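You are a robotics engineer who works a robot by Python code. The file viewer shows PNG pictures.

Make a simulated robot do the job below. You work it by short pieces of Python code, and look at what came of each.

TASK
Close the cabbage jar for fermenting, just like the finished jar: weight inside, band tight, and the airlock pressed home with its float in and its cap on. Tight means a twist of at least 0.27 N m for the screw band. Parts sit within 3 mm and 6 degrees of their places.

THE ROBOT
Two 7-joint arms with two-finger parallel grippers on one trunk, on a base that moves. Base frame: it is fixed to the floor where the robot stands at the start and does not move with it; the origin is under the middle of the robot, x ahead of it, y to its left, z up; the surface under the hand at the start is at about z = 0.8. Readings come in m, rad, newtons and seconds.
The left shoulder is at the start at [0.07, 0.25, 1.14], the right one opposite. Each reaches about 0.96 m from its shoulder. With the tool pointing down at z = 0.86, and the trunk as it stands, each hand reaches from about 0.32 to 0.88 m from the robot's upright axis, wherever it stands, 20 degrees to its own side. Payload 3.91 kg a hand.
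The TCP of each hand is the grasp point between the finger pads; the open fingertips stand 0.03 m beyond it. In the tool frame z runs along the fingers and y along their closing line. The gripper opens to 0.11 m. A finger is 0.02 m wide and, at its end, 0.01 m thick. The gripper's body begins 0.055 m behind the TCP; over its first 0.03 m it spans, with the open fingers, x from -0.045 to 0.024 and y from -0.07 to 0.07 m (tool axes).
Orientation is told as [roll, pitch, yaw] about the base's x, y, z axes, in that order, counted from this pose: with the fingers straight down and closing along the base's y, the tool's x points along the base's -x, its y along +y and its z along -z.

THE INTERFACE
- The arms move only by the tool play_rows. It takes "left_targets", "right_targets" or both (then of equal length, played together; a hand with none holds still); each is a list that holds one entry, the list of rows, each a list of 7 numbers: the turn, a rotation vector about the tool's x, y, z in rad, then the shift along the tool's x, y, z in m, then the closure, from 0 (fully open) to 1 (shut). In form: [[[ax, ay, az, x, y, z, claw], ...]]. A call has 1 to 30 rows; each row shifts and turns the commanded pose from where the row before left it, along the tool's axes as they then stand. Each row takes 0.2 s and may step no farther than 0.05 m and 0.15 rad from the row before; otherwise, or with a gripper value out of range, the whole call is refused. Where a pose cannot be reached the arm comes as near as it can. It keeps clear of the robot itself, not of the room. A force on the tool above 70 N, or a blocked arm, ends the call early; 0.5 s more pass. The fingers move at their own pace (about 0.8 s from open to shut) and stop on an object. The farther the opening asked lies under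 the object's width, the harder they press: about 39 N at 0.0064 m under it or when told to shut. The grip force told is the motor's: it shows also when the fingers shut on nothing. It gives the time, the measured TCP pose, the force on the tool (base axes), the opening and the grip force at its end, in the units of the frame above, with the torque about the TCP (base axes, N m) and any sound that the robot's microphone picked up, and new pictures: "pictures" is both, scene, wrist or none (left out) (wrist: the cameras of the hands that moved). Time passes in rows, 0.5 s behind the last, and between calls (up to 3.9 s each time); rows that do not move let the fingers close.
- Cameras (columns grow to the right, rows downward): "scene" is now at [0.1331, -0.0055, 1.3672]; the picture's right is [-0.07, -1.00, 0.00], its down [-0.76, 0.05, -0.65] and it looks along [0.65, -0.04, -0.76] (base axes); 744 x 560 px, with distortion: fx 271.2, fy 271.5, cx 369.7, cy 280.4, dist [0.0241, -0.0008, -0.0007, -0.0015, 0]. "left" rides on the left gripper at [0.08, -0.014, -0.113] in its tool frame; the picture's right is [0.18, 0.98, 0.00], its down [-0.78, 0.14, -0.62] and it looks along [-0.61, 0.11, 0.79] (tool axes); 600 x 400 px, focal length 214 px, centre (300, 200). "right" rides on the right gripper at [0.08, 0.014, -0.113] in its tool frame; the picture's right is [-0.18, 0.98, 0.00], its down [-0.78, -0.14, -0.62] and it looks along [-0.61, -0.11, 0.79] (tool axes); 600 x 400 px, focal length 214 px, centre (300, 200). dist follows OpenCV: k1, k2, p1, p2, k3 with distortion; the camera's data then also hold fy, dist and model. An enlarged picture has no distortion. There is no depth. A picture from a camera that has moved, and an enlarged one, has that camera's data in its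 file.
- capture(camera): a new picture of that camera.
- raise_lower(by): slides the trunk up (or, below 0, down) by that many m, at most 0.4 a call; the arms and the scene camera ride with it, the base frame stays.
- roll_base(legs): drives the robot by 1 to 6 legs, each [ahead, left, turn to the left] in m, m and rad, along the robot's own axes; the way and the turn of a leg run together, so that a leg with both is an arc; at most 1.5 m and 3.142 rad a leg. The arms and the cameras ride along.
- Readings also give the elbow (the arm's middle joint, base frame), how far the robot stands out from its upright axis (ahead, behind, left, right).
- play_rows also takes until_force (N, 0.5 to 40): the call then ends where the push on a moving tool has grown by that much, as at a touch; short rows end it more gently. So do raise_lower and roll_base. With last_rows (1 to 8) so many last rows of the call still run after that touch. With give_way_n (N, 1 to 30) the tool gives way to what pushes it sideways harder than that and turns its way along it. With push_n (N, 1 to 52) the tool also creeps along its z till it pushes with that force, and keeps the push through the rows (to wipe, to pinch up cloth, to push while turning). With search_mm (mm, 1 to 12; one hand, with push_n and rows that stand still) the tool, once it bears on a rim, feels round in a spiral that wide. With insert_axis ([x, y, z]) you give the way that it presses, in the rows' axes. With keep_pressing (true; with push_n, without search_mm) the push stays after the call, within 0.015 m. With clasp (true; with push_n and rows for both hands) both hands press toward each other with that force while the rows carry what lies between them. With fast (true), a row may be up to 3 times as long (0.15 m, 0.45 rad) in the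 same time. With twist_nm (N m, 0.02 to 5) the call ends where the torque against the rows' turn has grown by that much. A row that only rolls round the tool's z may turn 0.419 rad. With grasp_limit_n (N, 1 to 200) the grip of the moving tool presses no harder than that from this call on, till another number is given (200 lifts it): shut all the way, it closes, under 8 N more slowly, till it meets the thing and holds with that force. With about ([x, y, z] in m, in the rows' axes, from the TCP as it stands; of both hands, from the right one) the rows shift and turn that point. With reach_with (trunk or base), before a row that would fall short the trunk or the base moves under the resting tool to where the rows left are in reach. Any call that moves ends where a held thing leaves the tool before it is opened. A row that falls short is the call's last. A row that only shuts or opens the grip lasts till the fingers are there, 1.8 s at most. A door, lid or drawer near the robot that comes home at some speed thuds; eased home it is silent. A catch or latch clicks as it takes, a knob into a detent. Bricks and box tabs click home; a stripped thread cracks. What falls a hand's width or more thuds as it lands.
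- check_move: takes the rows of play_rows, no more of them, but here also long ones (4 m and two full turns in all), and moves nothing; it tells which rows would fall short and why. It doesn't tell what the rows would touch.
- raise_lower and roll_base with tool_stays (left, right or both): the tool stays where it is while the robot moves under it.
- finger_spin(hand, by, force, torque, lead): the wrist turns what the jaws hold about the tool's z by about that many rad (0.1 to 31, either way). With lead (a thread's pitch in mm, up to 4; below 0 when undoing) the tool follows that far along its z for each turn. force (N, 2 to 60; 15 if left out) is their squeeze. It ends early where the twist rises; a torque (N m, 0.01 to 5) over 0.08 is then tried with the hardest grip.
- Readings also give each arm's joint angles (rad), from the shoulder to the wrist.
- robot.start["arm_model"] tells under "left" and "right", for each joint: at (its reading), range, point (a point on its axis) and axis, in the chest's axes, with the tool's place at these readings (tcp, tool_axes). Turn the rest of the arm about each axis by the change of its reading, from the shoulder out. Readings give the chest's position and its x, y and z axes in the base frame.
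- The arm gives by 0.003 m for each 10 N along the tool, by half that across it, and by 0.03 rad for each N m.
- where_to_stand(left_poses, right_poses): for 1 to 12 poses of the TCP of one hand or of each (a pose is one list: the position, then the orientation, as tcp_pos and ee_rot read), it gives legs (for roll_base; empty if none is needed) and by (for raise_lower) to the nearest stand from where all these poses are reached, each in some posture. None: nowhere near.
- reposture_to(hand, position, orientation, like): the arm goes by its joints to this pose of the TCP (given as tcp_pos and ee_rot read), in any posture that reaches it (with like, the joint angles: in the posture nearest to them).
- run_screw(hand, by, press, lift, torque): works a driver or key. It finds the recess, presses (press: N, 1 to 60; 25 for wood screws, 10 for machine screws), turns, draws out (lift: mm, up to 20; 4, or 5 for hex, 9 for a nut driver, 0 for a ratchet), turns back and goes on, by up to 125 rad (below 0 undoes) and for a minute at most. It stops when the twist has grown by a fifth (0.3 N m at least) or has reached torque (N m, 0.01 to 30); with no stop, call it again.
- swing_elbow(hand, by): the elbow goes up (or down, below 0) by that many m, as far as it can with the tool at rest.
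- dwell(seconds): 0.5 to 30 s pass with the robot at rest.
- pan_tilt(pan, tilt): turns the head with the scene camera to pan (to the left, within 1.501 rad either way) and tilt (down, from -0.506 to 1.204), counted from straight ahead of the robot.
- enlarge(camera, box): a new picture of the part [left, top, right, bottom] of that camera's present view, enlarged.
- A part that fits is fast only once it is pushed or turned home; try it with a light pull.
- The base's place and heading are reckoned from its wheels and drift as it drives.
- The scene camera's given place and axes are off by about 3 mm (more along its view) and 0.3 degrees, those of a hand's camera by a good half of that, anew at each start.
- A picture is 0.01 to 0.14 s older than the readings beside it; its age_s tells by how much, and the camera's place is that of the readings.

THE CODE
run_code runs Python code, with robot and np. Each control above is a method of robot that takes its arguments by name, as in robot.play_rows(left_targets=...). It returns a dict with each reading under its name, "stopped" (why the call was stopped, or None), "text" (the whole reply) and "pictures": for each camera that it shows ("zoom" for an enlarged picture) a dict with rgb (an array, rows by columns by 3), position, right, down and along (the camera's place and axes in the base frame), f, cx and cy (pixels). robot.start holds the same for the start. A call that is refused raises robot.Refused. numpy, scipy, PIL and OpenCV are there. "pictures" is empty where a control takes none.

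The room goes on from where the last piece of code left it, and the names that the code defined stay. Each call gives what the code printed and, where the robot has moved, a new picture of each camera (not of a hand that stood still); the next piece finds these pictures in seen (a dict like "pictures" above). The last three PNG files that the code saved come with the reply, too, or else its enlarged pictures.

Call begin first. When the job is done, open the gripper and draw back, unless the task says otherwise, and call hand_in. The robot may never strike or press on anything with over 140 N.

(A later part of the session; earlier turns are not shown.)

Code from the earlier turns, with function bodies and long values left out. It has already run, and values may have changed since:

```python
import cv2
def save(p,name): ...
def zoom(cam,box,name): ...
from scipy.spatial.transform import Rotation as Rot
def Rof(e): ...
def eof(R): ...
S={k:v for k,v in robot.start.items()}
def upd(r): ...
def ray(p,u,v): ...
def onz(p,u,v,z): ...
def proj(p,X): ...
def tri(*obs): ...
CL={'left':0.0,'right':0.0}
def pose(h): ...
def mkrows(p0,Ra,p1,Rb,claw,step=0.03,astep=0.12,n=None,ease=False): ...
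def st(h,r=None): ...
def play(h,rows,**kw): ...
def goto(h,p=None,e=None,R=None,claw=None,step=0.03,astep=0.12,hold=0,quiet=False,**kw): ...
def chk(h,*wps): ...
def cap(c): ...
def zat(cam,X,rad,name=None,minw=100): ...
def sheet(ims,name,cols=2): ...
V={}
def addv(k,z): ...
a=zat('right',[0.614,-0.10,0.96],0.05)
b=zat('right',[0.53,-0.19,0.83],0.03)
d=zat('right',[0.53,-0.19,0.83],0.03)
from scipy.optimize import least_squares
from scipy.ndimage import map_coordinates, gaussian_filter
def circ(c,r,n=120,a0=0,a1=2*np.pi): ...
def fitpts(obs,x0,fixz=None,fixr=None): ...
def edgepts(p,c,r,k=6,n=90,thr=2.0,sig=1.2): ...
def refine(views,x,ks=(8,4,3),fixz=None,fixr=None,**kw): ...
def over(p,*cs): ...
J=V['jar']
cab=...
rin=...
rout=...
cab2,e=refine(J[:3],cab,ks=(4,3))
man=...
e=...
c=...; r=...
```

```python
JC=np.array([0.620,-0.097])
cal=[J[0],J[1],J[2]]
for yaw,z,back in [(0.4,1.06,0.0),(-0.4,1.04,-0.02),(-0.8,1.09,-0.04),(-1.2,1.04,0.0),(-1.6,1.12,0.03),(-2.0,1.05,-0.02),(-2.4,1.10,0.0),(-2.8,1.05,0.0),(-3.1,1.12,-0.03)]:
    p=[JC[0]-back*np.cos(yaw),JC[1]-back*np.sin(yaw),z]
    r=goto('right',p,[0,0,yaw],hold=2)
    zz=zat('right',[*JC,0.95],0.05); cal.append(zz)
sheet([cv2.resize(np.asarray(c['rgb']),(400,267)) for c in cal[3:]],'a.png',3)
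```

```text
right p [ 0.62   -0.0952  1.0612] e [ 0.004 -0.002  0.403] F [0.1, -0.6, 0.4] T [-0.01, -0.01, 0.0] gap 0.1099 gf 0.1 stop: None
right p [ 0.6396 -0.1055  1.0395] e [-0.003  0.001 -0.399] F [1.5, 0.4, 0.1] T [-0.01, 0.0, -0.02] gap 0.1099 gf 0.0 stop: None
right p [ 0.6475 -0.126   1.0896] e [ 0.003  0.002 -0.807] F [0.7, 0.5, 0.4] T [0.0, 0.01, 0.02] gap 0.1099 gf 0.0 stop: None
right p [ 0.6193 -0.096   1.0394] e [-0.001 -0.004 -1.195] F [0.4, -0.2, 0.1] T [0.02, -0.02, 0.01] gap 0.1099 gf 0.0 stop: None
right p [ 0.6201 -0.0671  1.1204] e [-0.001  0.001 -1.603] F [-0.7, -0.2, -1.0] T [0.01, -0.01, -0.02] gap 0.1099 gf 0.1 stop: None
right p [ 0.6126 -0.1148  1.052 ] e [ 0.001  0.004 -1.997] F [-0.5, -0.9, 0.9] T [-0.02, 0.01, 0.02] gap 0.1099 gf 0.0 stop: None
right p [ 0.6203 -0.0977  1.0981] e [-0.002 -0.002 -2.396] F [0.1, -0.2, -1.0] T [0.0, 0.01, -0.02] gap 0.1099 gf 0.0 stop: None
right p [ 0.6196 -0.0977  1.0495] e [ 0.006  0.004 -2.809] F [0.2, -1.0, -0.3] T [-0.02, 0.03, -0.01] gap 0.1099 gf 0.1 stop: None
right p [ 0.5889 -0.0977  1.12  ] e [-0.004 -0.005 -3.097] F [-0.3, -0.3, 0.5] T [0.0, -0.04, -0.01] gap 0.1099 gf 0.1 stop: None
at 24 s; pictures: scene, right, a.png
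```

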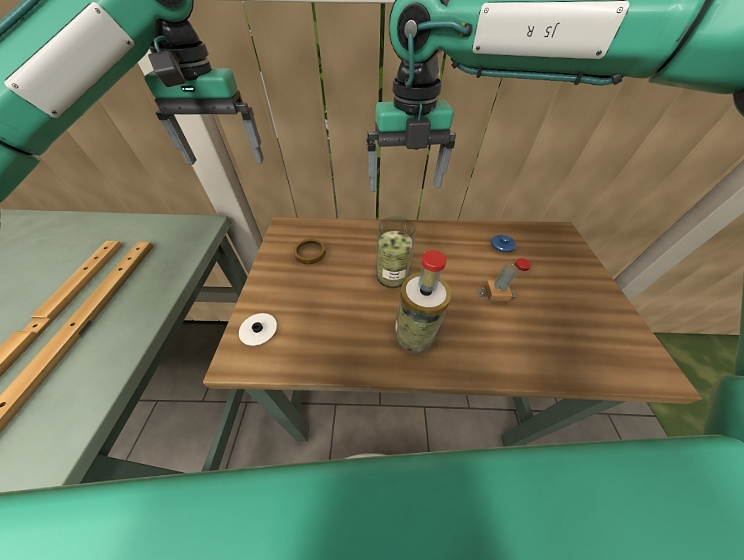

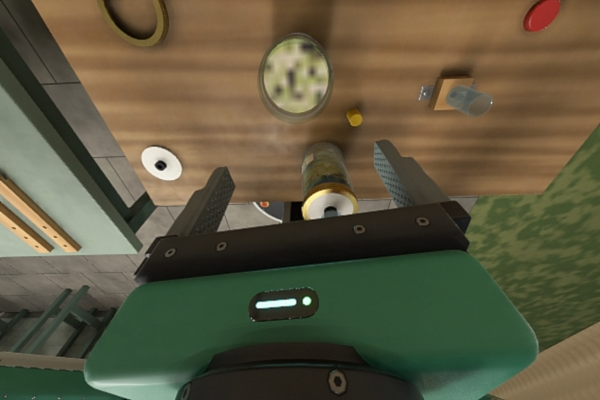

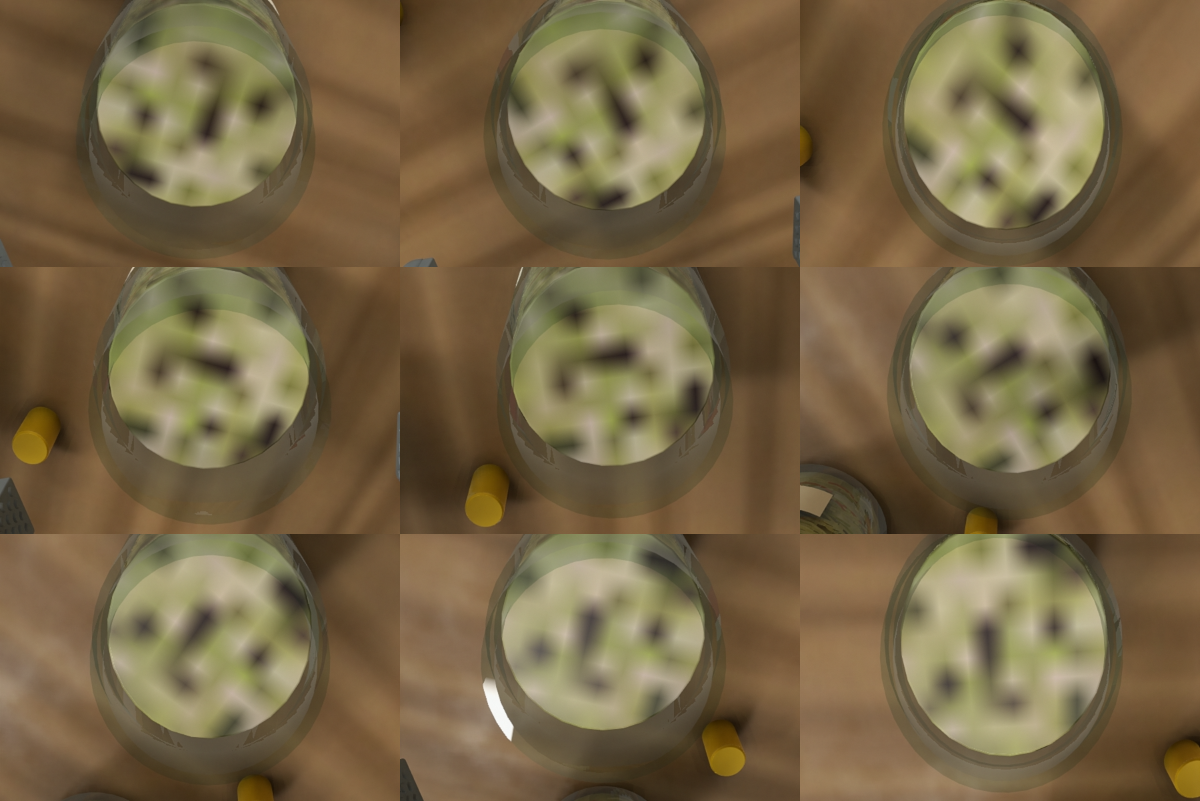

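```python
def corr(p,c):
    Rc=np.stack([p['right'],p['down'],p['along']],1); q=dict(p)
    q['position']=np.array(p['position'])+Rc@c[:3]; R2=Rc@Rot.from_rotvec(c[3:]).as_matrix()
    q['right'],q['down'],q['along']=R2.T; return q
def backz(p,pts,z):
    pts=np.asarray(pts,float).reshape(-1,2)
    D=np.outer((pts[:,0]-p['cx'])/p['f'],p['right'])+np.outer((pts[:,1]-p['cy'])/p['f'],p['down'])+np.array(p['along'])
    o=np.array(p['position']); return o+D*((z-o[2])/D[:,2])[:,None]
def fitpts(obs,x0,fixz=None,fixr=None):
    def un(x): return x[0],x[1],(x[2] if fixz is None else fixz),(x[3] if fixr is None else fixr)
    def res(x):
        cx,cy,z,r=un(x);o=[]
        for p,pts in obs:
            if len(pts)==0: continue
            P=backz(p,pts,z); o.append(np.hypot(P[:,0]-cx,P[:,1]-cy)-r)
        return np.concatenate(o)*1000
    s=least_squares(res,x0,loss='soft_l1',f_scale=0.3,x_scale=1e-3)
    return np.array(un(s.x)),float(np.sqrt(np.mean(s.fun**2)))
def best(p,x,span=0.006,zf=True):
    # coarse search of the circle's centre by edge strength
    im=np.stack([gaussian_filter(np.asarray(p['rgb'])[...,i].astype(float),1.5) for i in range(3)],-1)
    g=np.sqrt(sum(np.gradient(im[...,i])[0]**2+np.gradient(im[...,i])[1]**2 for i in range(3))); g=np.minimum(g,8)
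    bb=None
    for dx in np.arange(-span,span+1e-9,span/12):
        for dy in np.arange(-span,span+1e-9,span/12):
            P=proj(p,circ(x[:3]+[dx,dy,0],x[3],80)); s=map_coordinates(g,[P[:,1],P[:,0]],order=1).mean()
            if bb is None or s>bb[0]: bb=(s,dx,dy)
    return x+[bb[1],bb[2],0,0]
obs=[];ims=[]
for p in cal:
    x=best(p,np.array([0.620,-0.097,0.93,0.0402])); x,e=refine([p],x,ks=(5,3),fixz=0.93); print(x,round(e,2),np.array(p['position']))
    obs.append((p,edgepts(p,x[:3],x[3],2))); ims.append(cv2.resize(over(p,x),(400,267)))
sheet(ims,'a.png',3)
def res(v):
    o=[]
    for p,pts in obs:
        P=backz(corr(p,v[4:]),pts,v[2]); o.append((np.hypot(P[:,0]-v[0],P[:,1]-v[1])-v[3])*1000/np.sqrt(len(pts))*1.4/0.8)
    o.append(v[4:7]/0.0017);o.append(v[7:]/0.003)
    return np.concatenate(o)
s=least_squares(res,[0.62,-0.097,0.93,0.04,0,0,0,0,0,0],x_scale=1e-3);print(s.x, np.sqrt(np.diag(np.linalg.inv(s.jac.T@s.jac))))
CR=s.x[4:]
for p,pts in obs: print(fitpts([(corr(p,CR),pts)],s.x[:4],fixz=s.x[2])[0])
```

```text
[ 0.6178 -0.0978  0.93    0.0403] 0.3 [ 0.5181 -0.0958  1.2336]
[ 0.6215 -0.0932  0.93    0.0404] 0.23 [ 0.5839 -0.0289  1.2333]
[ 0.6194 -0.099   0.93    0.0401] 0.2 [ 0.5525 -0.143   1.2341]
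[ 0.6192 -0.0989  0.93    0.04  ] 0.23 [ 0.5409 -0.114   1.1731]
[ 0.6204 -0.0951  0.93    0.0399] 0.18 [ 0.5726 -0.0602  1.1526]
[ 0.621  -0.0969  0.93    0.0402] 0.18 [ 0.6019 -0.0599  1.2025]
[ 0.6224 -0.0947  0.93    0.0401] 0.21 [ 0.6047 -0.0163  1.1535]
[ 0.6246 -0.0932  0.93    0.0402] 0.21 [0.6382 0.0126 1.234 ]
[ 0.6248 -0.0952  0.93    0.04  ] 0.18 [ 0.6591 -0.0484  1.1648]
[ 0.6258 -0.0964  0.93    0.0401] 0.22 [ 0.6894 -0.0547  1.2118]
[ 0.6258 -0.0966  0.93    0.0399] 0.22 [ 0.699  -0.0845  1.1651]
[ 0.6234 -0.098   0.93    0.0401] 0.23 [ 0.6694 -0.1103  1.2328]
[ 0.6226 -0.0977  0.9207  0.0416  0.      0.0001  0.0001 -0.002  -0.0012
  0.0011] [0.0003 0.0003 0.0033 0.0005 0.0008 0.0013 0.0015 0.0025 0.0026 0.0028]
[ 0.6217 -0.0982  0.9207  0.0416]
[ 0.6227 -0.0961  0.9207  0.0416]
[ 0.6223 -0.0974  0.9207  0.0414]
[ 0.6231 -0.0983  0.9207  0.0416]
[ 0.6229 -0.0971  0.9207  0.0416]
[ 0.6219 -0.0988  0.9207  0.0416]
[ 0.623  -0.0988  0.9207  0.0418]
[ 0.6238 -0.0972  0.9207  0.0414]
[ 0.623  -0.0975  0.9207  0.0416]
[ 0.623  -0.098   0.9207  0.0415]
[ 0.6222 -0.097   0.9207  0.0416]
[ 0.6212 -0.0973  0.9207  0.0414]
at 24 s; pictures: a.png
```

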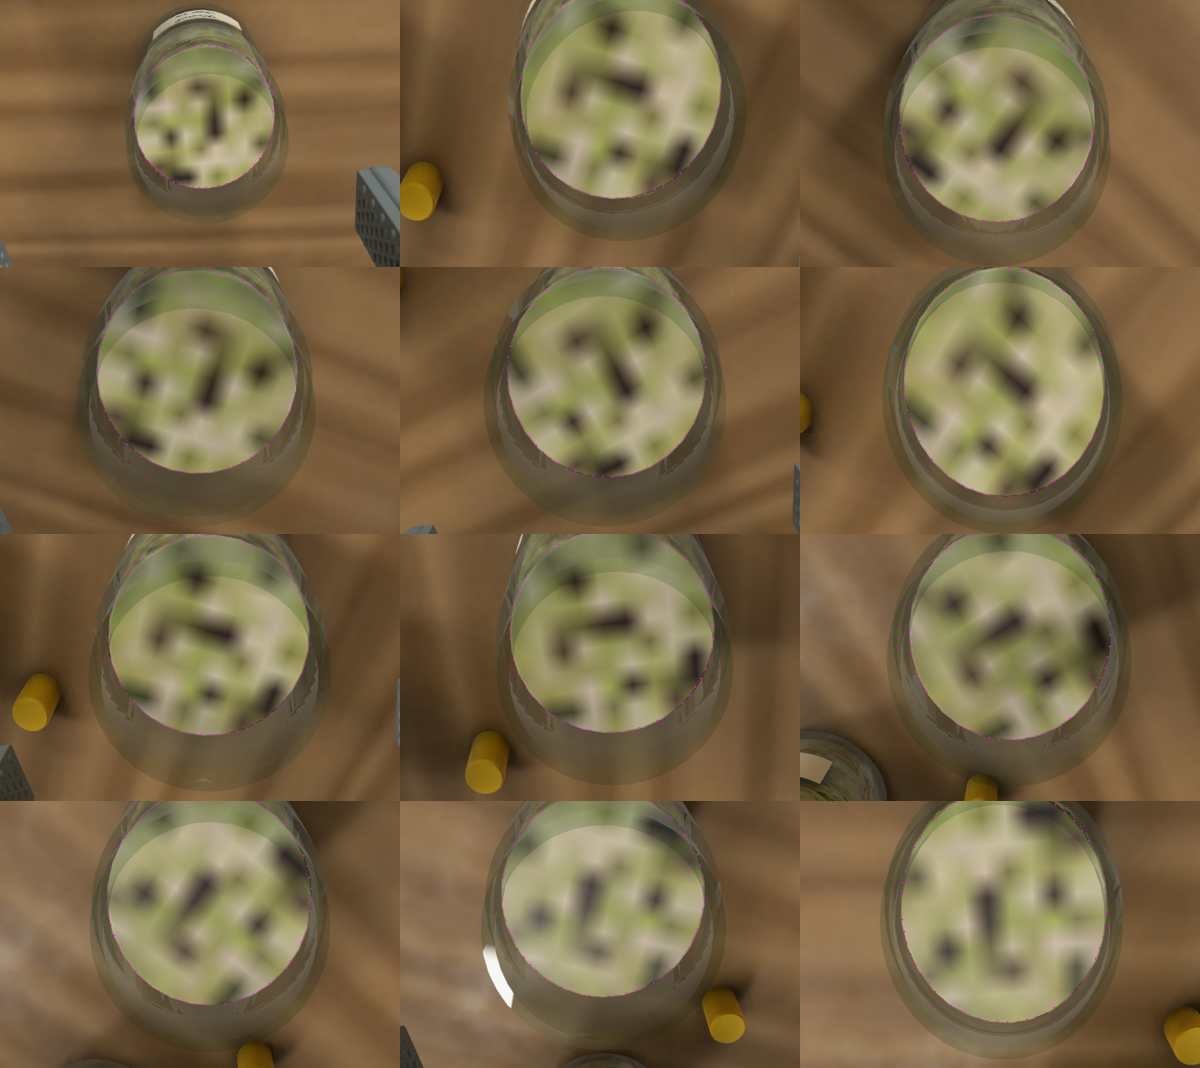

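```python
JC=np.array([0.6226,-0.0977])
cc=[corr(p,CR) for p in cal]
rin,e=fitpts([(cc[0],[(305,110),(207,180),(240,130)]),(cc[1],[(340,16),(190,165),(230,67)]),(cc[2],[(298,71),(200,106),(400,112)])],[*JC,0.97,0.037]);print(rin,e)
rout,e=fitpts([(cc[0],[(315,333),(433,210),(189,200)]),(cc[1],[(335,360),(520,170)]),(cc[2],[(296,398),(466,225),(126,215)])],[*JC,0.97,0.04]);print(rout,e)
rin2,e=refine(cc,rin,ks=(6,4,3),thr=1.0);print(rin2,e)
rout2,e=refine(cc,rout,ks=(6,4,3),thr=0.7);print(rout2,e)
sheet([over(p,rin2,rout2) for p in (cc[3],cc[7],cc[10])]+[over(J[3],rin2,rout2,[*JC,0.921,0.0416])],'a.png')
goto('right',[0.62,-0.2,1.12],[0,0,-1.5],quiet=True)
goto('right',[0.66,-0.40,1.02],[0,0,-0.3],hold=2)
PW=[0.712,-0.435,0.83];PC=[0.64,-0.472,0.81];PA=[0.538,-0.352,0.87]
def zr(X,rad,**kw): return corr(zat('right',X,rad,**kw),CR)
def views3():
    o=[zr(PW,0.04),zr(PC,0.025),zr(PA,0.045)]
    for k,z in zip(('w','cap','air'),o): addv(k,z)
    return o
o=views3()
goto('right',[0.62,-0.42,1.0],[0,0,-1.6],hold=2)
o+=views3()
sheet(o,'b.png',3)
```

```text
[ 0.6231 -0.0968  0.961   0.0384] 1.2325665049255952
[ 0.6233 -0.0973  0.9606  0.0435] 0.7195395529139713
[ 0.6233 -0.0974  0.9629  0.0384] 0.41564153357143757
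[ 0.6231 -0.0977  0.9636  0.0432] 0.3983875378668142
right p [ 0.6604 -0.3984  1.0197] e [ 0.    -0.005 -0.296] F [0.3, -0.2, 0.2] T [0.05, 0.01, -0.04] gap 0.1099 gf 0.0 stop: None
right p [ 0.6196 -0.4207  1.001 ] e [-0.006  0.003 -1.601] F [-0.2, 0.3, 0.5] T [0.03, 0.02, 0.02] gap 0.1099 gf 0.2 stop: None
at 34 s; pictures: scene, right, a.png, b.png
```

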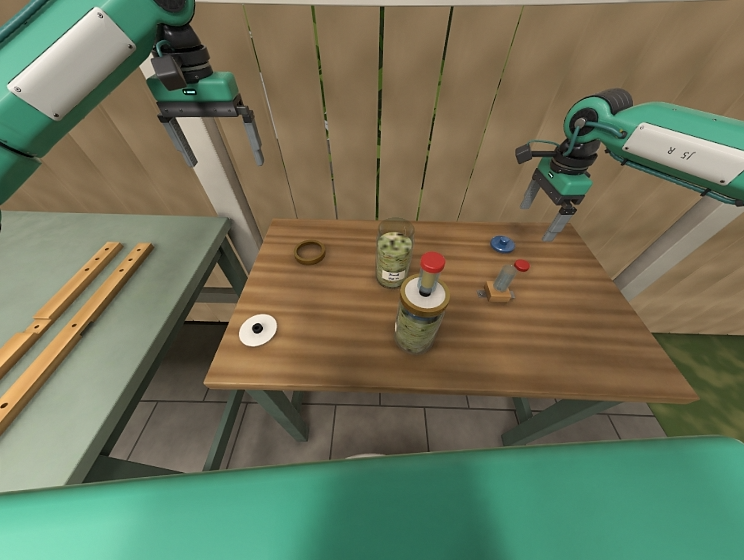

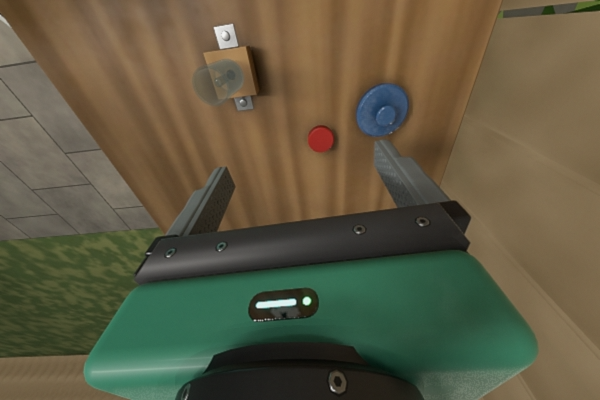

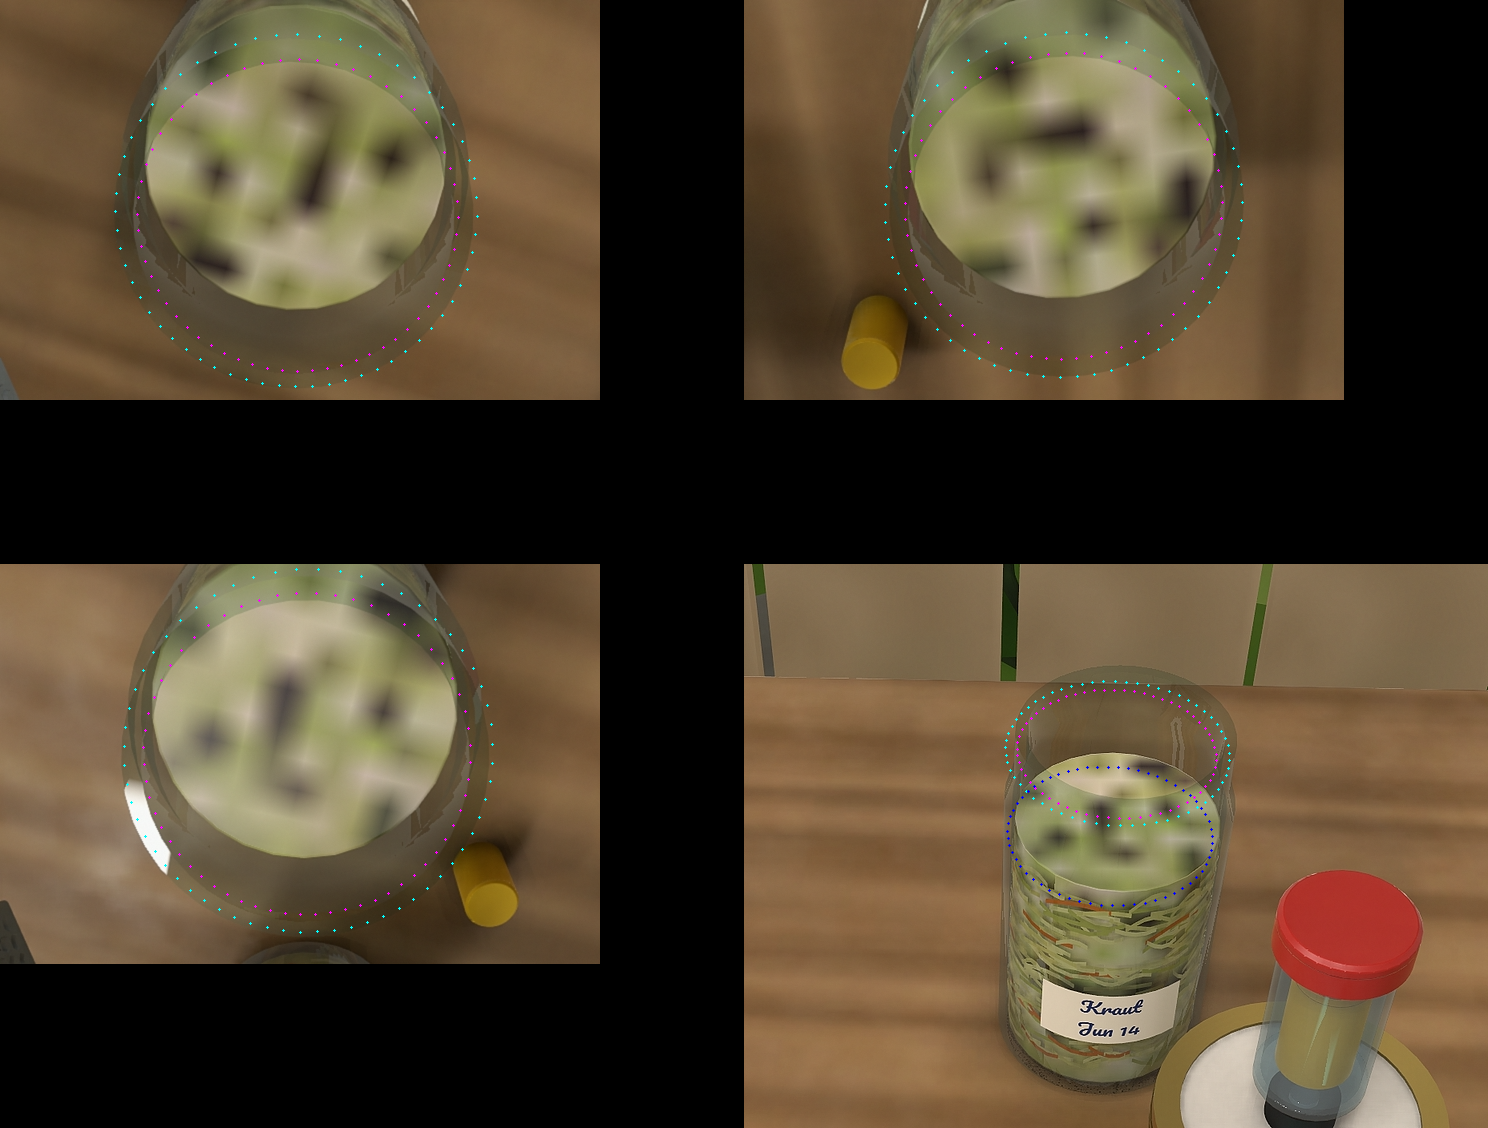

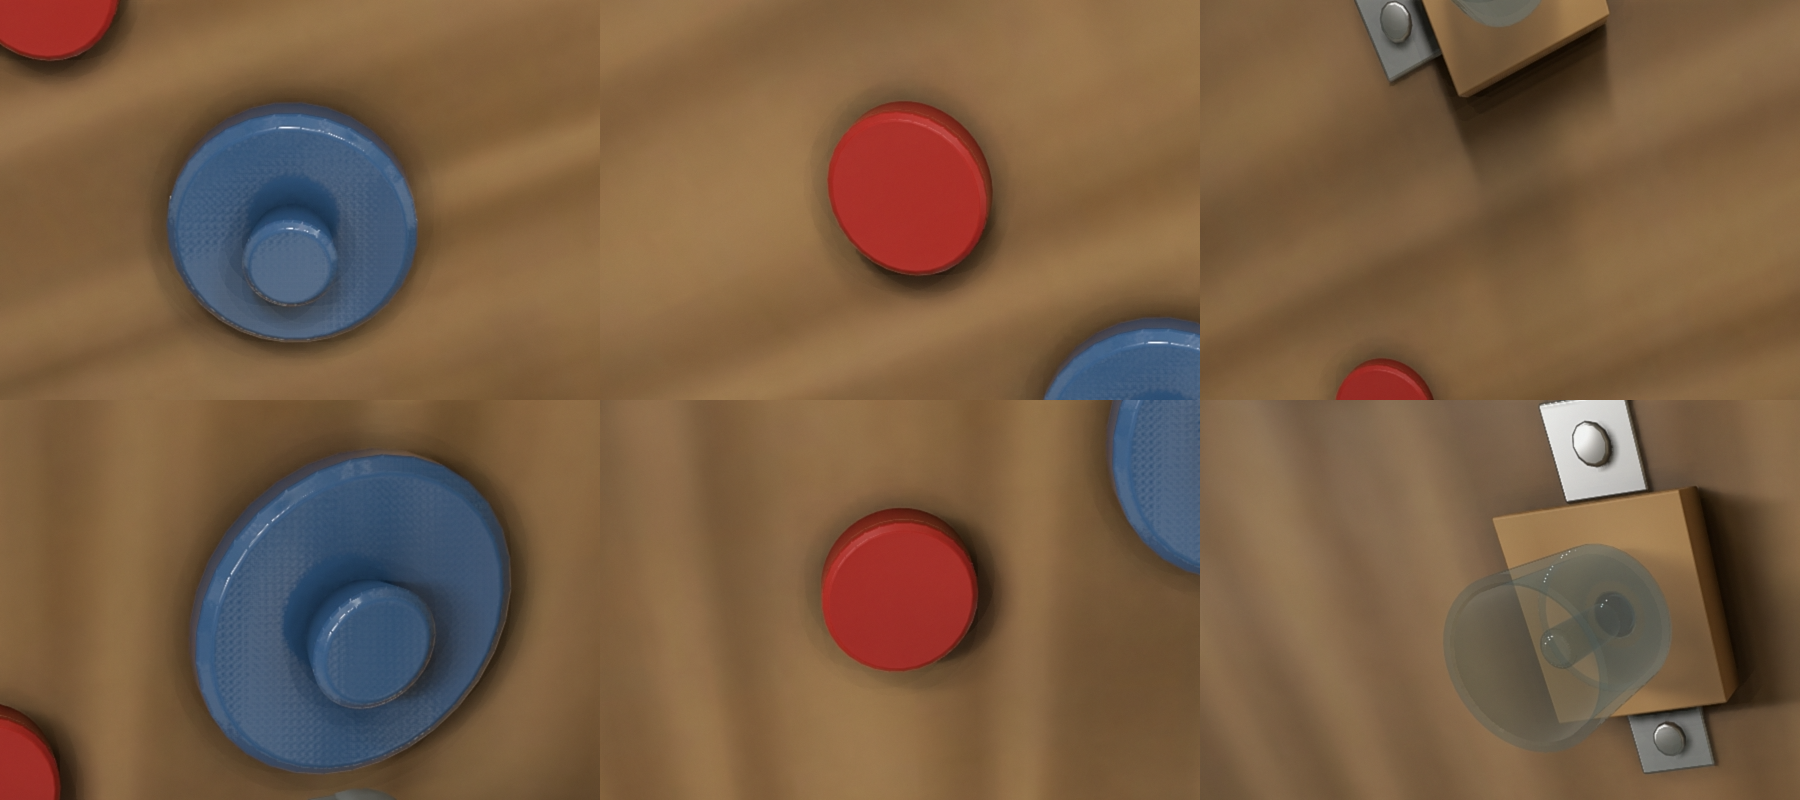

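```python
goto('right',[0.60,-0.43,1.0],[0,0,-2.9],hold=2)
o=views3()
goto('right',[0.58,-0.40,1.02],[0,0,0.2],hold=2)
o+=views3()
sheet(o,'b.png',3)
```

```text
right p [ 0.6003 -0.4307  1.0008] e [ 0.005 -0.003 -2.902] F [-0.7, -0.8, 0.4] T [0.01, -0.02, 0.0] gap 0.1099 gf 0.0 stop: None
right p [ 0.5784 -0.4006  1.017 ] e [0.005 0.    0.205] F [-0.6, -0.1, -0.2] T [0.02, 0.0, -0.02] gap 0.1099 gf 0.0 stop: None
at 42 s; pictures: scene, right, b.png
```

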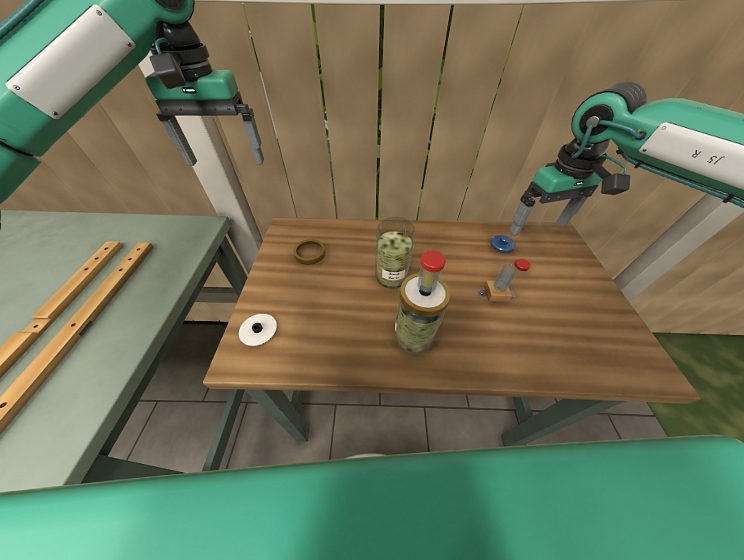

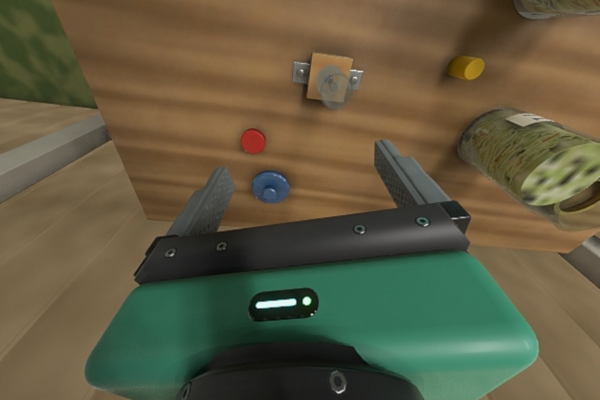

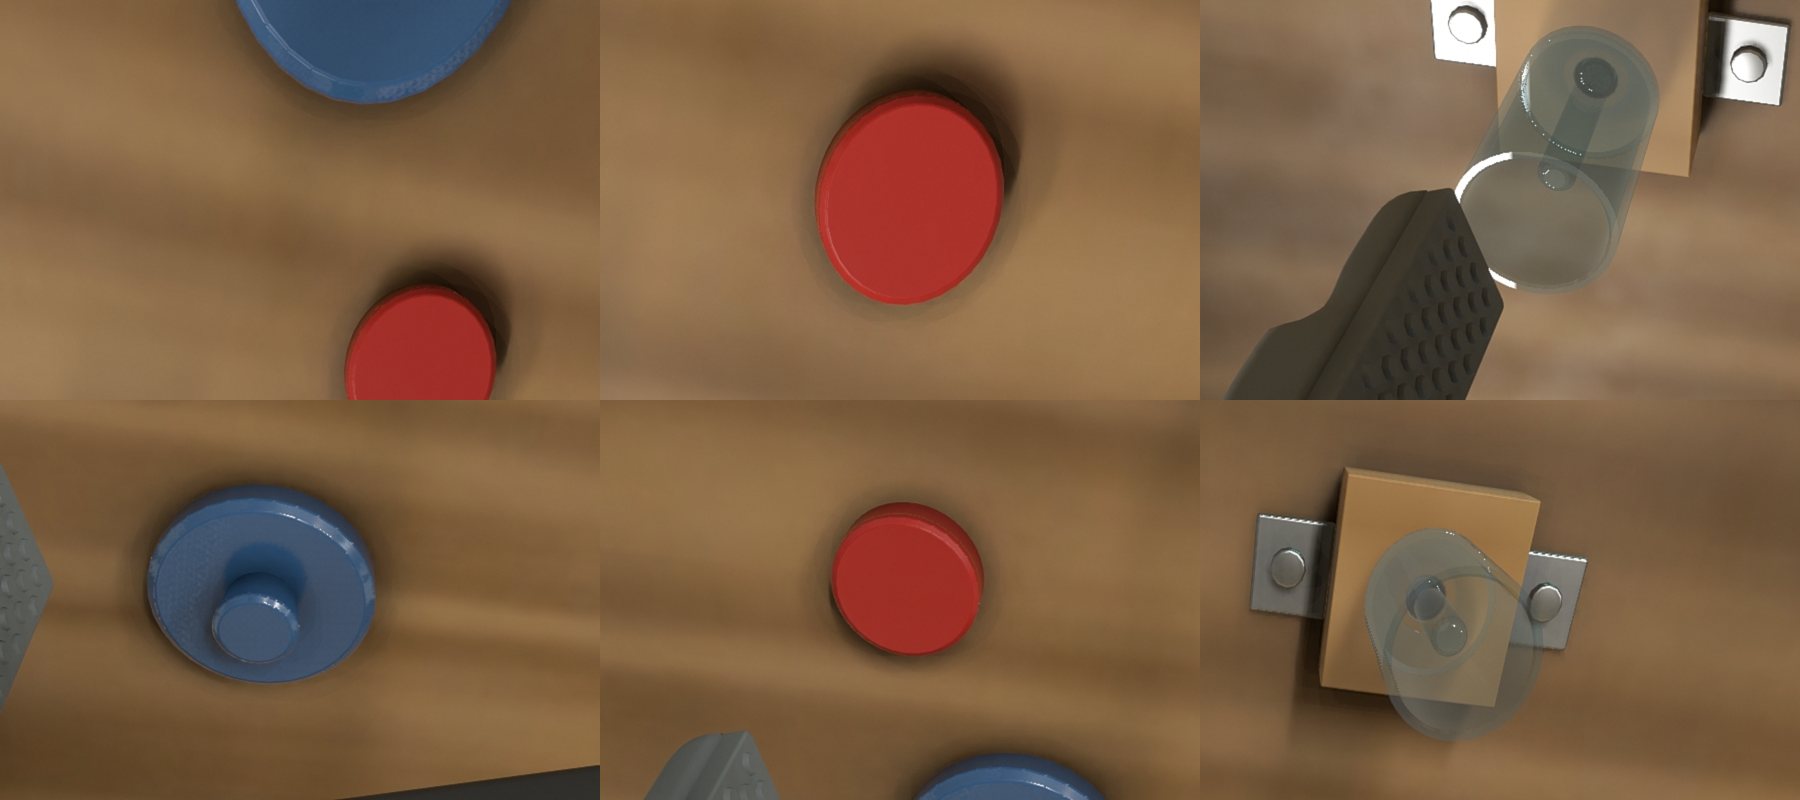

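```python
W=V['w'];C=V['cap'];A=V['air']
print('bolt L',tri((A[1],391,43),(A[2],267,24),(A[3],346,202)))
print('bolt R',tri((A[1],469,339),(A[2],549,65),(A[3],88,168),(A[0],196,22)))
print('hole',tri((A[1],413,213),(A[2],395,77),(A[3],226,198)))
print('tube top',tri((A[1],358,249),(A[2],355,179),(A[3],250,238)))
print('knob top',tri((W[0],290,267),(W[1],374,249),(W[3],256,230)))
print('cap top',tri((C[0],307,193),(C[1],298,197),(C[2],311,198),(C[3],307,186)))
wk,e=fitpts([(W[0],[(243,262),(337,262),(290,307)]),(W[1],[(310,255),(436,235),(360,309)]),(W[3],[(212,228),(300,228),(256,263)])],[0.715,-0.44,0.84,0.012]);print(wk,e)
wd,e=fitpts([(W[0],[(167,220),(417,225),(295,343)]),(W[1],[(193,250),(511,180),(320,374)]),(W[3],[(148,188),(376,195),(265,283)])],[0.715,-0.44,0.82,0.032]);print(wd,e)
wd,e=refine([W[0],W[1],W[3]],wd,ks=(4,3));print(wd,e)
ct,e=refine(C,[0.640,-0.472,0.815,0.019],ks=(20,10,5,3));print(ct,e)
at,e=fitpts([(A[1],[(244,242),(340,352),(310,170),(410,280)]),(A[2],[(256,195),(310,152),(420,232),(345,294)]),(A[3],[(250,341),(343,255),(255,167)])],[0.54,-0.35,0.9,0.016]);print(at,e)
ab,e=fitpts([(A[1],[(395,144),(472,225)]),(A[2],[(380,25),(460,95)]),(A[3],[(165,205),(240,127)])],[*at[:2],0.84,0.016],fixr=at[3]);print(ab,e)
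sheet([over(p,wk,wd) for p in (W[0],W[1],W[3])]+[over(p,ct) for p in C[1:]]+[over(p,at,ab) for p in A[1:]],'a.png',3)
```

```text
bolt L (array([ 0.549 , -0.3266,  0.7992]), [0.0003, 0.0007, 0.0006])
bolt R (array([ 0.5426, -0.4005,  0.7998]), [0.0002, 0.0013, 0.0004, 0.0015])
hole (array([ 0.5455, -0.3636,  0.8202]), [0.0003, 0.0006, 0.0003])
tube top (array([ 0.5458, -0.3639,  0.8725]), [0.0007, 0.0008, 0.0002])
knob top (array([ 0.7292, -0.4504,  0.823 ]), [0.0009, 0.0008, 0.0006])
cap top (array([ 0.6393, -0.4734,  0.8034]), [0.001, 0.0007, 0.0008, 0.0005])
[ 0.7293 -0.4504  0.8213  0.0134] 0.6612332797868486
[ 0.7293 -0.4502  0.8036  0.0356] 0.7062376439498117
[ 0.7306 -0.4507  0.8021  0.0353] 0.3399217215727688
[ 0.6388 -0.4731  0.806   0.0194] 0.3460739745989151
[ 0.5457 -0.3641  0.8928  0.0171] 0.5257752468239395
[ 0.5457 -0.3639  0.8288  0.0171] 0.44054126754635864
at 42 s; pictures: a.png
```

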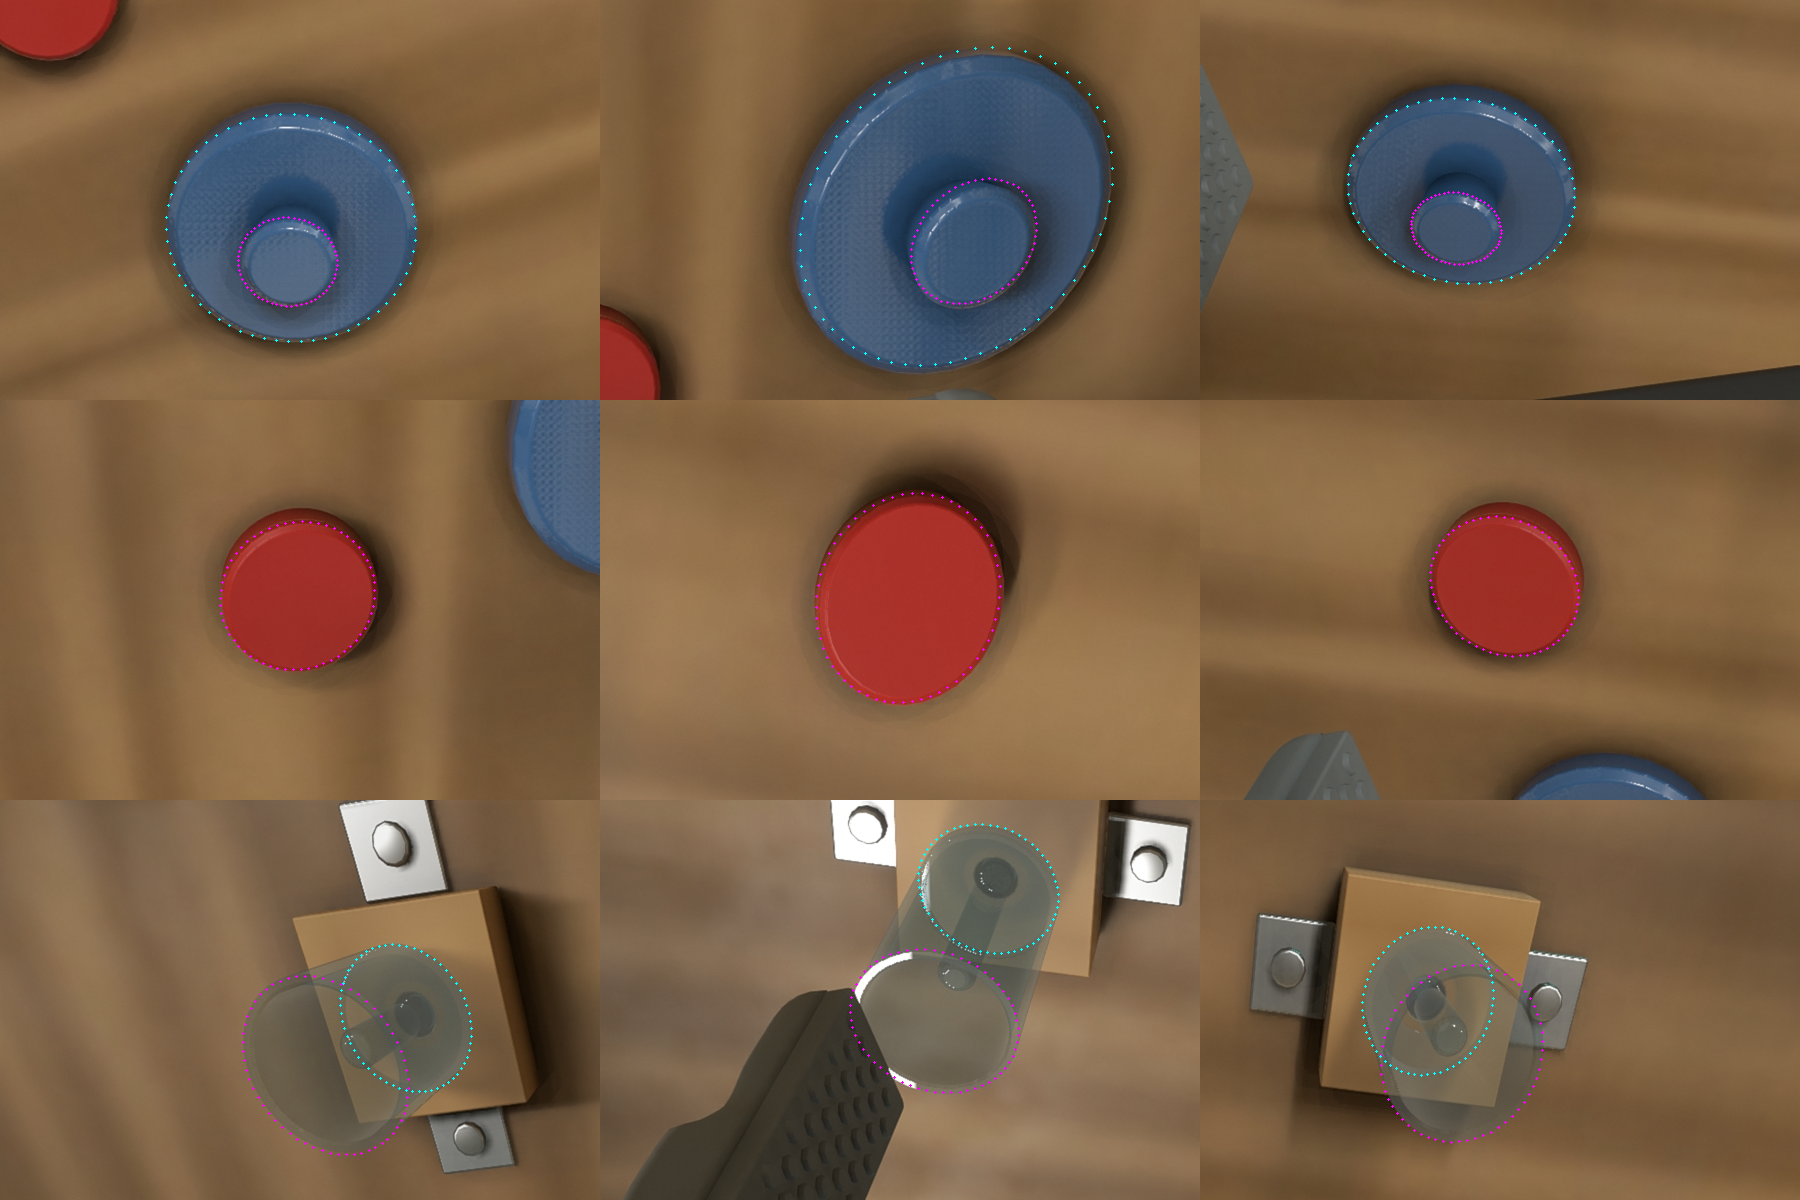

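```python
def cl(g): return float(np.clip(1-g/0.11,0,1))
goto('right',[0.70,-0.33,1.0],[0,0,-0.3],claw=cl(0.045),quiet=True)
goto('right',[0.70,-0.33,0.85],[0,0,-0.3],hold=2)
r=goto('right',[0.70,-0.33,0.81],[0,0,-0.3],step=0.002,until_force=3)
print(r['text'][:300])
upd(robot.dwell(seconds=0.6));st('right');print(S['right_mean force'])
```

```text
right p [ 0.7019 -0.325   0.8495] e [-0.003 -0.001 -0.303] F [0.0, -1.1, -0.9] T [0.01, 0.0, 0.04] gap 0.0445 gf 0.0 stop: None
right p [ 0.7022 -0.3288  0.8285] e [ 0.005  0.004 -0.299] F [-0.9, 1.4, 0.0] T [-0.02, 0.02, -0.01] gap 0.0446 gf 0.0 stop: stopped in row 11 (right hand): the force on the tool changed by as much as was asked; the commanded pose now lies on the row's line, as far along as the tool got
clock: 48.2
left_tcp_pos: [0.6433, 0.2268, 1.1494]
left_ee_rot: [-0.001, 0.001, 0.002]
left_wrist_force: [0.6, 0.4, 0.0]
left_wrist_torque: [0.02, -0.01, -0.01]
left_finger_gap: 0.11
left_grip_force: 0.0
left_joint angles: [1.681, 0.618, -1.196, 1.445, 1.609, -2.016, 0.855]
left_elbow: [0.4043, 0.46
right p [ 0.7022 -0.3289  0.8285] e [ 0.005  0.004 -0.299] F [-0.3, 0.0, 0.8] T [0.0, 0.02, -0.03] gap 0.0446 gf 0.0 stop: None
[-0.18, 0.27, 0.76]
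at 49 s; pictures: scene, right
```

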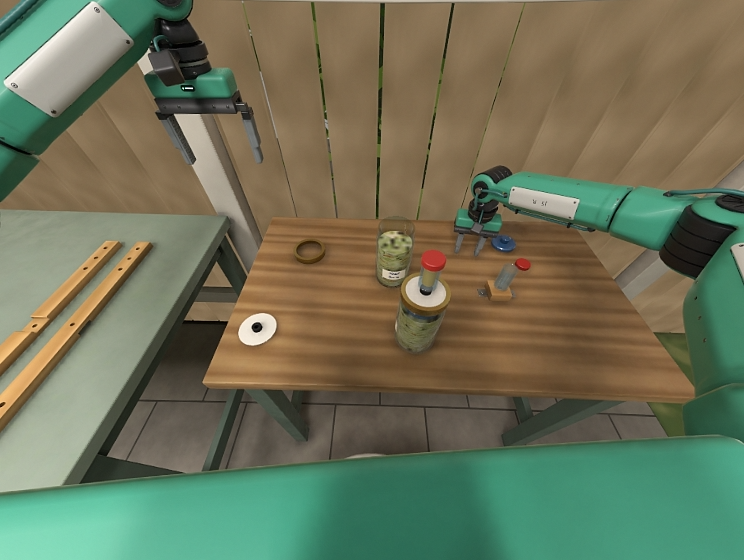

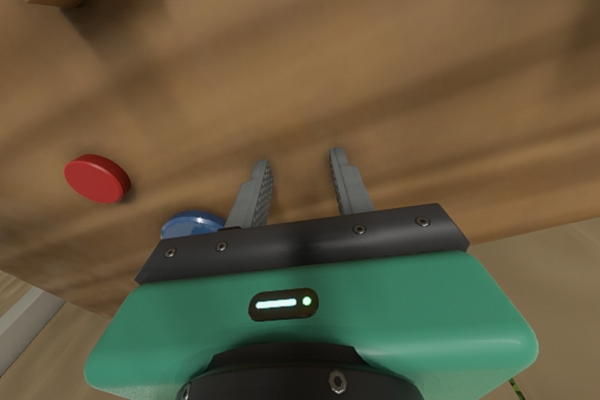

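```python
def rel(h,d,n=1,hold=3,quiet=False,**kw):
    R=pose(h)[1]; t=R.T@np.array(d,float)/n
    rows=[[0,0,0,*map(float,t),CL[h]]]*n+[[0]*6+[CL[h]]]*hold
    r=play(h,rows,**kw)
    if not quiet or r['stopped']:
        st(h)
        if h+'_mean force' in r: print('   meanF',r[h+'_mean force'])
    return r
for i in range(4):
    r=rel('right',[0,0,-0.0006],hold=4)
    if r['right_mean force'][2]>4: break
tz=zat('right',pose('right')[0]+[0,0,-0.03],0.03,'a.png')
r=rel('right',[0,0,0.03],n=2)
```

```text
right p [ 0.7022 -0.3289  0.8285] e [ 0.005  0.004 -0.299] F [-0.4, 0.3, 0.4] T [-0.04, -0.01, 0.04] gap 0.0446 gf 0.1 stop: None
   meanF [-0.6, 0.45, 0.6]
right p [ 0.7022 -0.3288  0.8285] e [ 0.003  0.002 -0.299] F [-1.0, 0.6, 2.2] T [-0.05, 0.01, -0.03] gap 0.0446 gf 0.0 stop: None
   meanF [-0.45, 0.37, 2.81]
right p [ 0.7022 -0.3288  0.8284] e [ 0.     0.003 -0.298] F [-0.6, 0.5, 4.2] T [-0.11, -0.01, 0.02] gap 0.0446 gf 0.0 stop: None
   meanF [-0.79, 0.61, 4.46]
right p [ 0.7029 -0.3302  0.8562] e [ 0.005  0.004 -0.298] F [0.1, -0.3, 0.3] T [0.01, -0.01, -0.01] gap 0.0449 gf 0.1 stop: None
   meanF [-0.06, 0.0, 0.04]
at 53 s; pictures: scene, right, a.png
```

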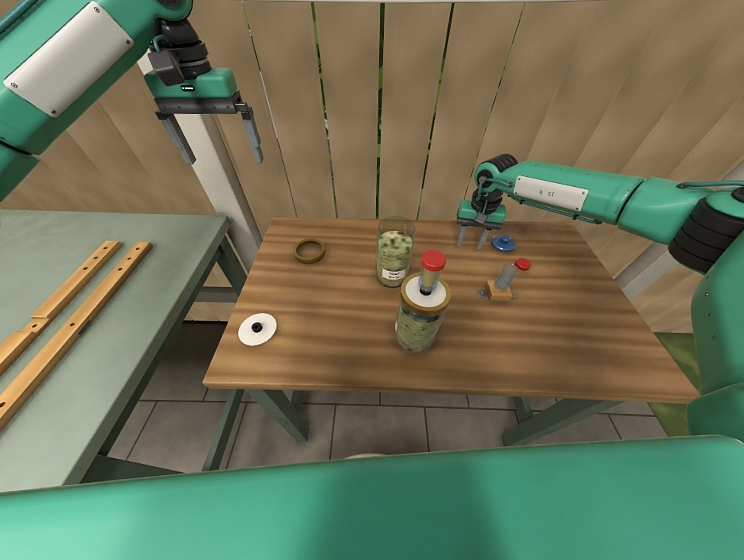

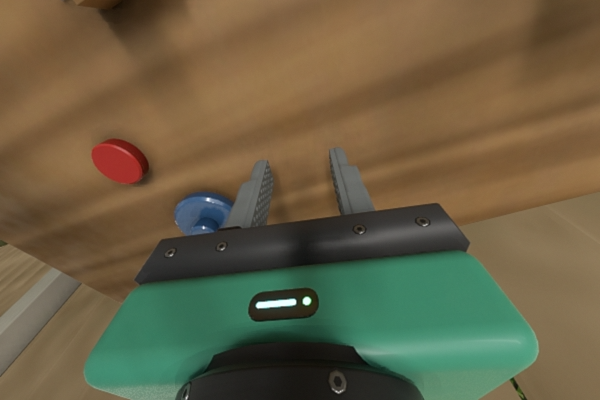

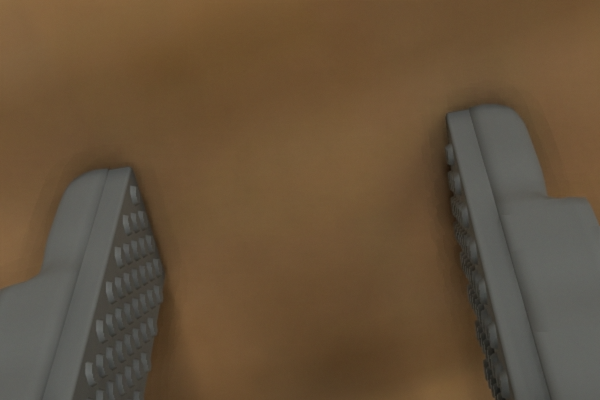

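```python
print('plate',tri((A[1],447,88),(A[2],232,58),(A[3],329,150)))
print('plate a',tri((A[1],444,373),(A[2],590,20),(A[3],57,114)))
print('plate b',tri((A[1],516,364),(A[2],581,104),(A[3],51,210)))
# fingertips in the tool frame (nominal mount)
nomR={'position':np.array([0.08,0.014,-0.113])}
p=cap('right');P,R=pose('right')
for k in ('right','down','along'): nomR[k]=R.T@np.array(p[k])
nomR['position']=R.T@(np.array(p['position'])-P); print(nomR)
q=dict(tz);q.update(nomR)
for c in (np.zeros(6),CR):
    qq=corr(q,c); print(proj(qq,[[0.01,-0.0223,0.03],[-0.01,-0.0223,0.03],[0.01,0.0223,0.03],[-0.01,0.0223,0.03]]), tz['f'])
```

```text
plate (array([ 0.5466, -0.3309,  0.804 ]), [0.0165, 0.0125, 0.0111])
plate a (array([ 0.5321, -0.4116,  0.7707]), [0.0108, 0.0103, 0.0019])
plate b (array([ 0.551 , -0.4094,  0.8238]), [0.0099, 0.0081, 0.0021])
{'position': array([ 0.081 ,  0.0128, -0.1138]), 'right': array([-0.1777,  0.9841,  0.0009]), 'down': array([-0.7751, -0.1395, -0.6163]), 'along': array([-0.6063, -0.1101,  0.7875])}
[[148.1061 177.3228]
 [181.2816 290.0678]
 [454.0413 127.0446]
 [466.0253 246.7408]] 1098.9
[[149.0548 174.3867]
 [182.3974 287.237 ]
 [455.1897 123.6177]
 [467.2779 243.5148]] 1098.9
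at 53 s; pictures: none, as the robot has not moved
```

```python
goto('right',[0.70,-0.33,0.90],[0,0,-0.3],hold=1,quiet=True)
goto('right',[0.7293,-0.4503,0.90],[0,0,-0.3],claw=cl(0.05),hold=3)
a=zr([0.7293,-0.4503,0.815],0.04)
goto('right',[0.7293,-0.4503,0.862],[0,0,-0.3],hold=3)
b=zr([0.7293,-0.4503,0.815],0.04)
sheet([over(p,wk,wd) for p in (a,b)],'a.png')
```

```text
right p [ 0.7301 -0.4476  0.9011] e [ 0.007 -0.002 -0.305] F [-0.5, -0.4, -0.5] T [-0.01, -0.03, 0.01] gap 0.0498 gf 0.0 stop: None
right p [ 0.7305 -0.4516  0.8606] e [-0.004 -0.002 -0.302] F [0.2, -0.2, 0.4] T [-0.01, -0.01, -0.05] gap 0.0498 gf 0.0 stop: None
at 57 s; pictures: scene, right, a.png
```

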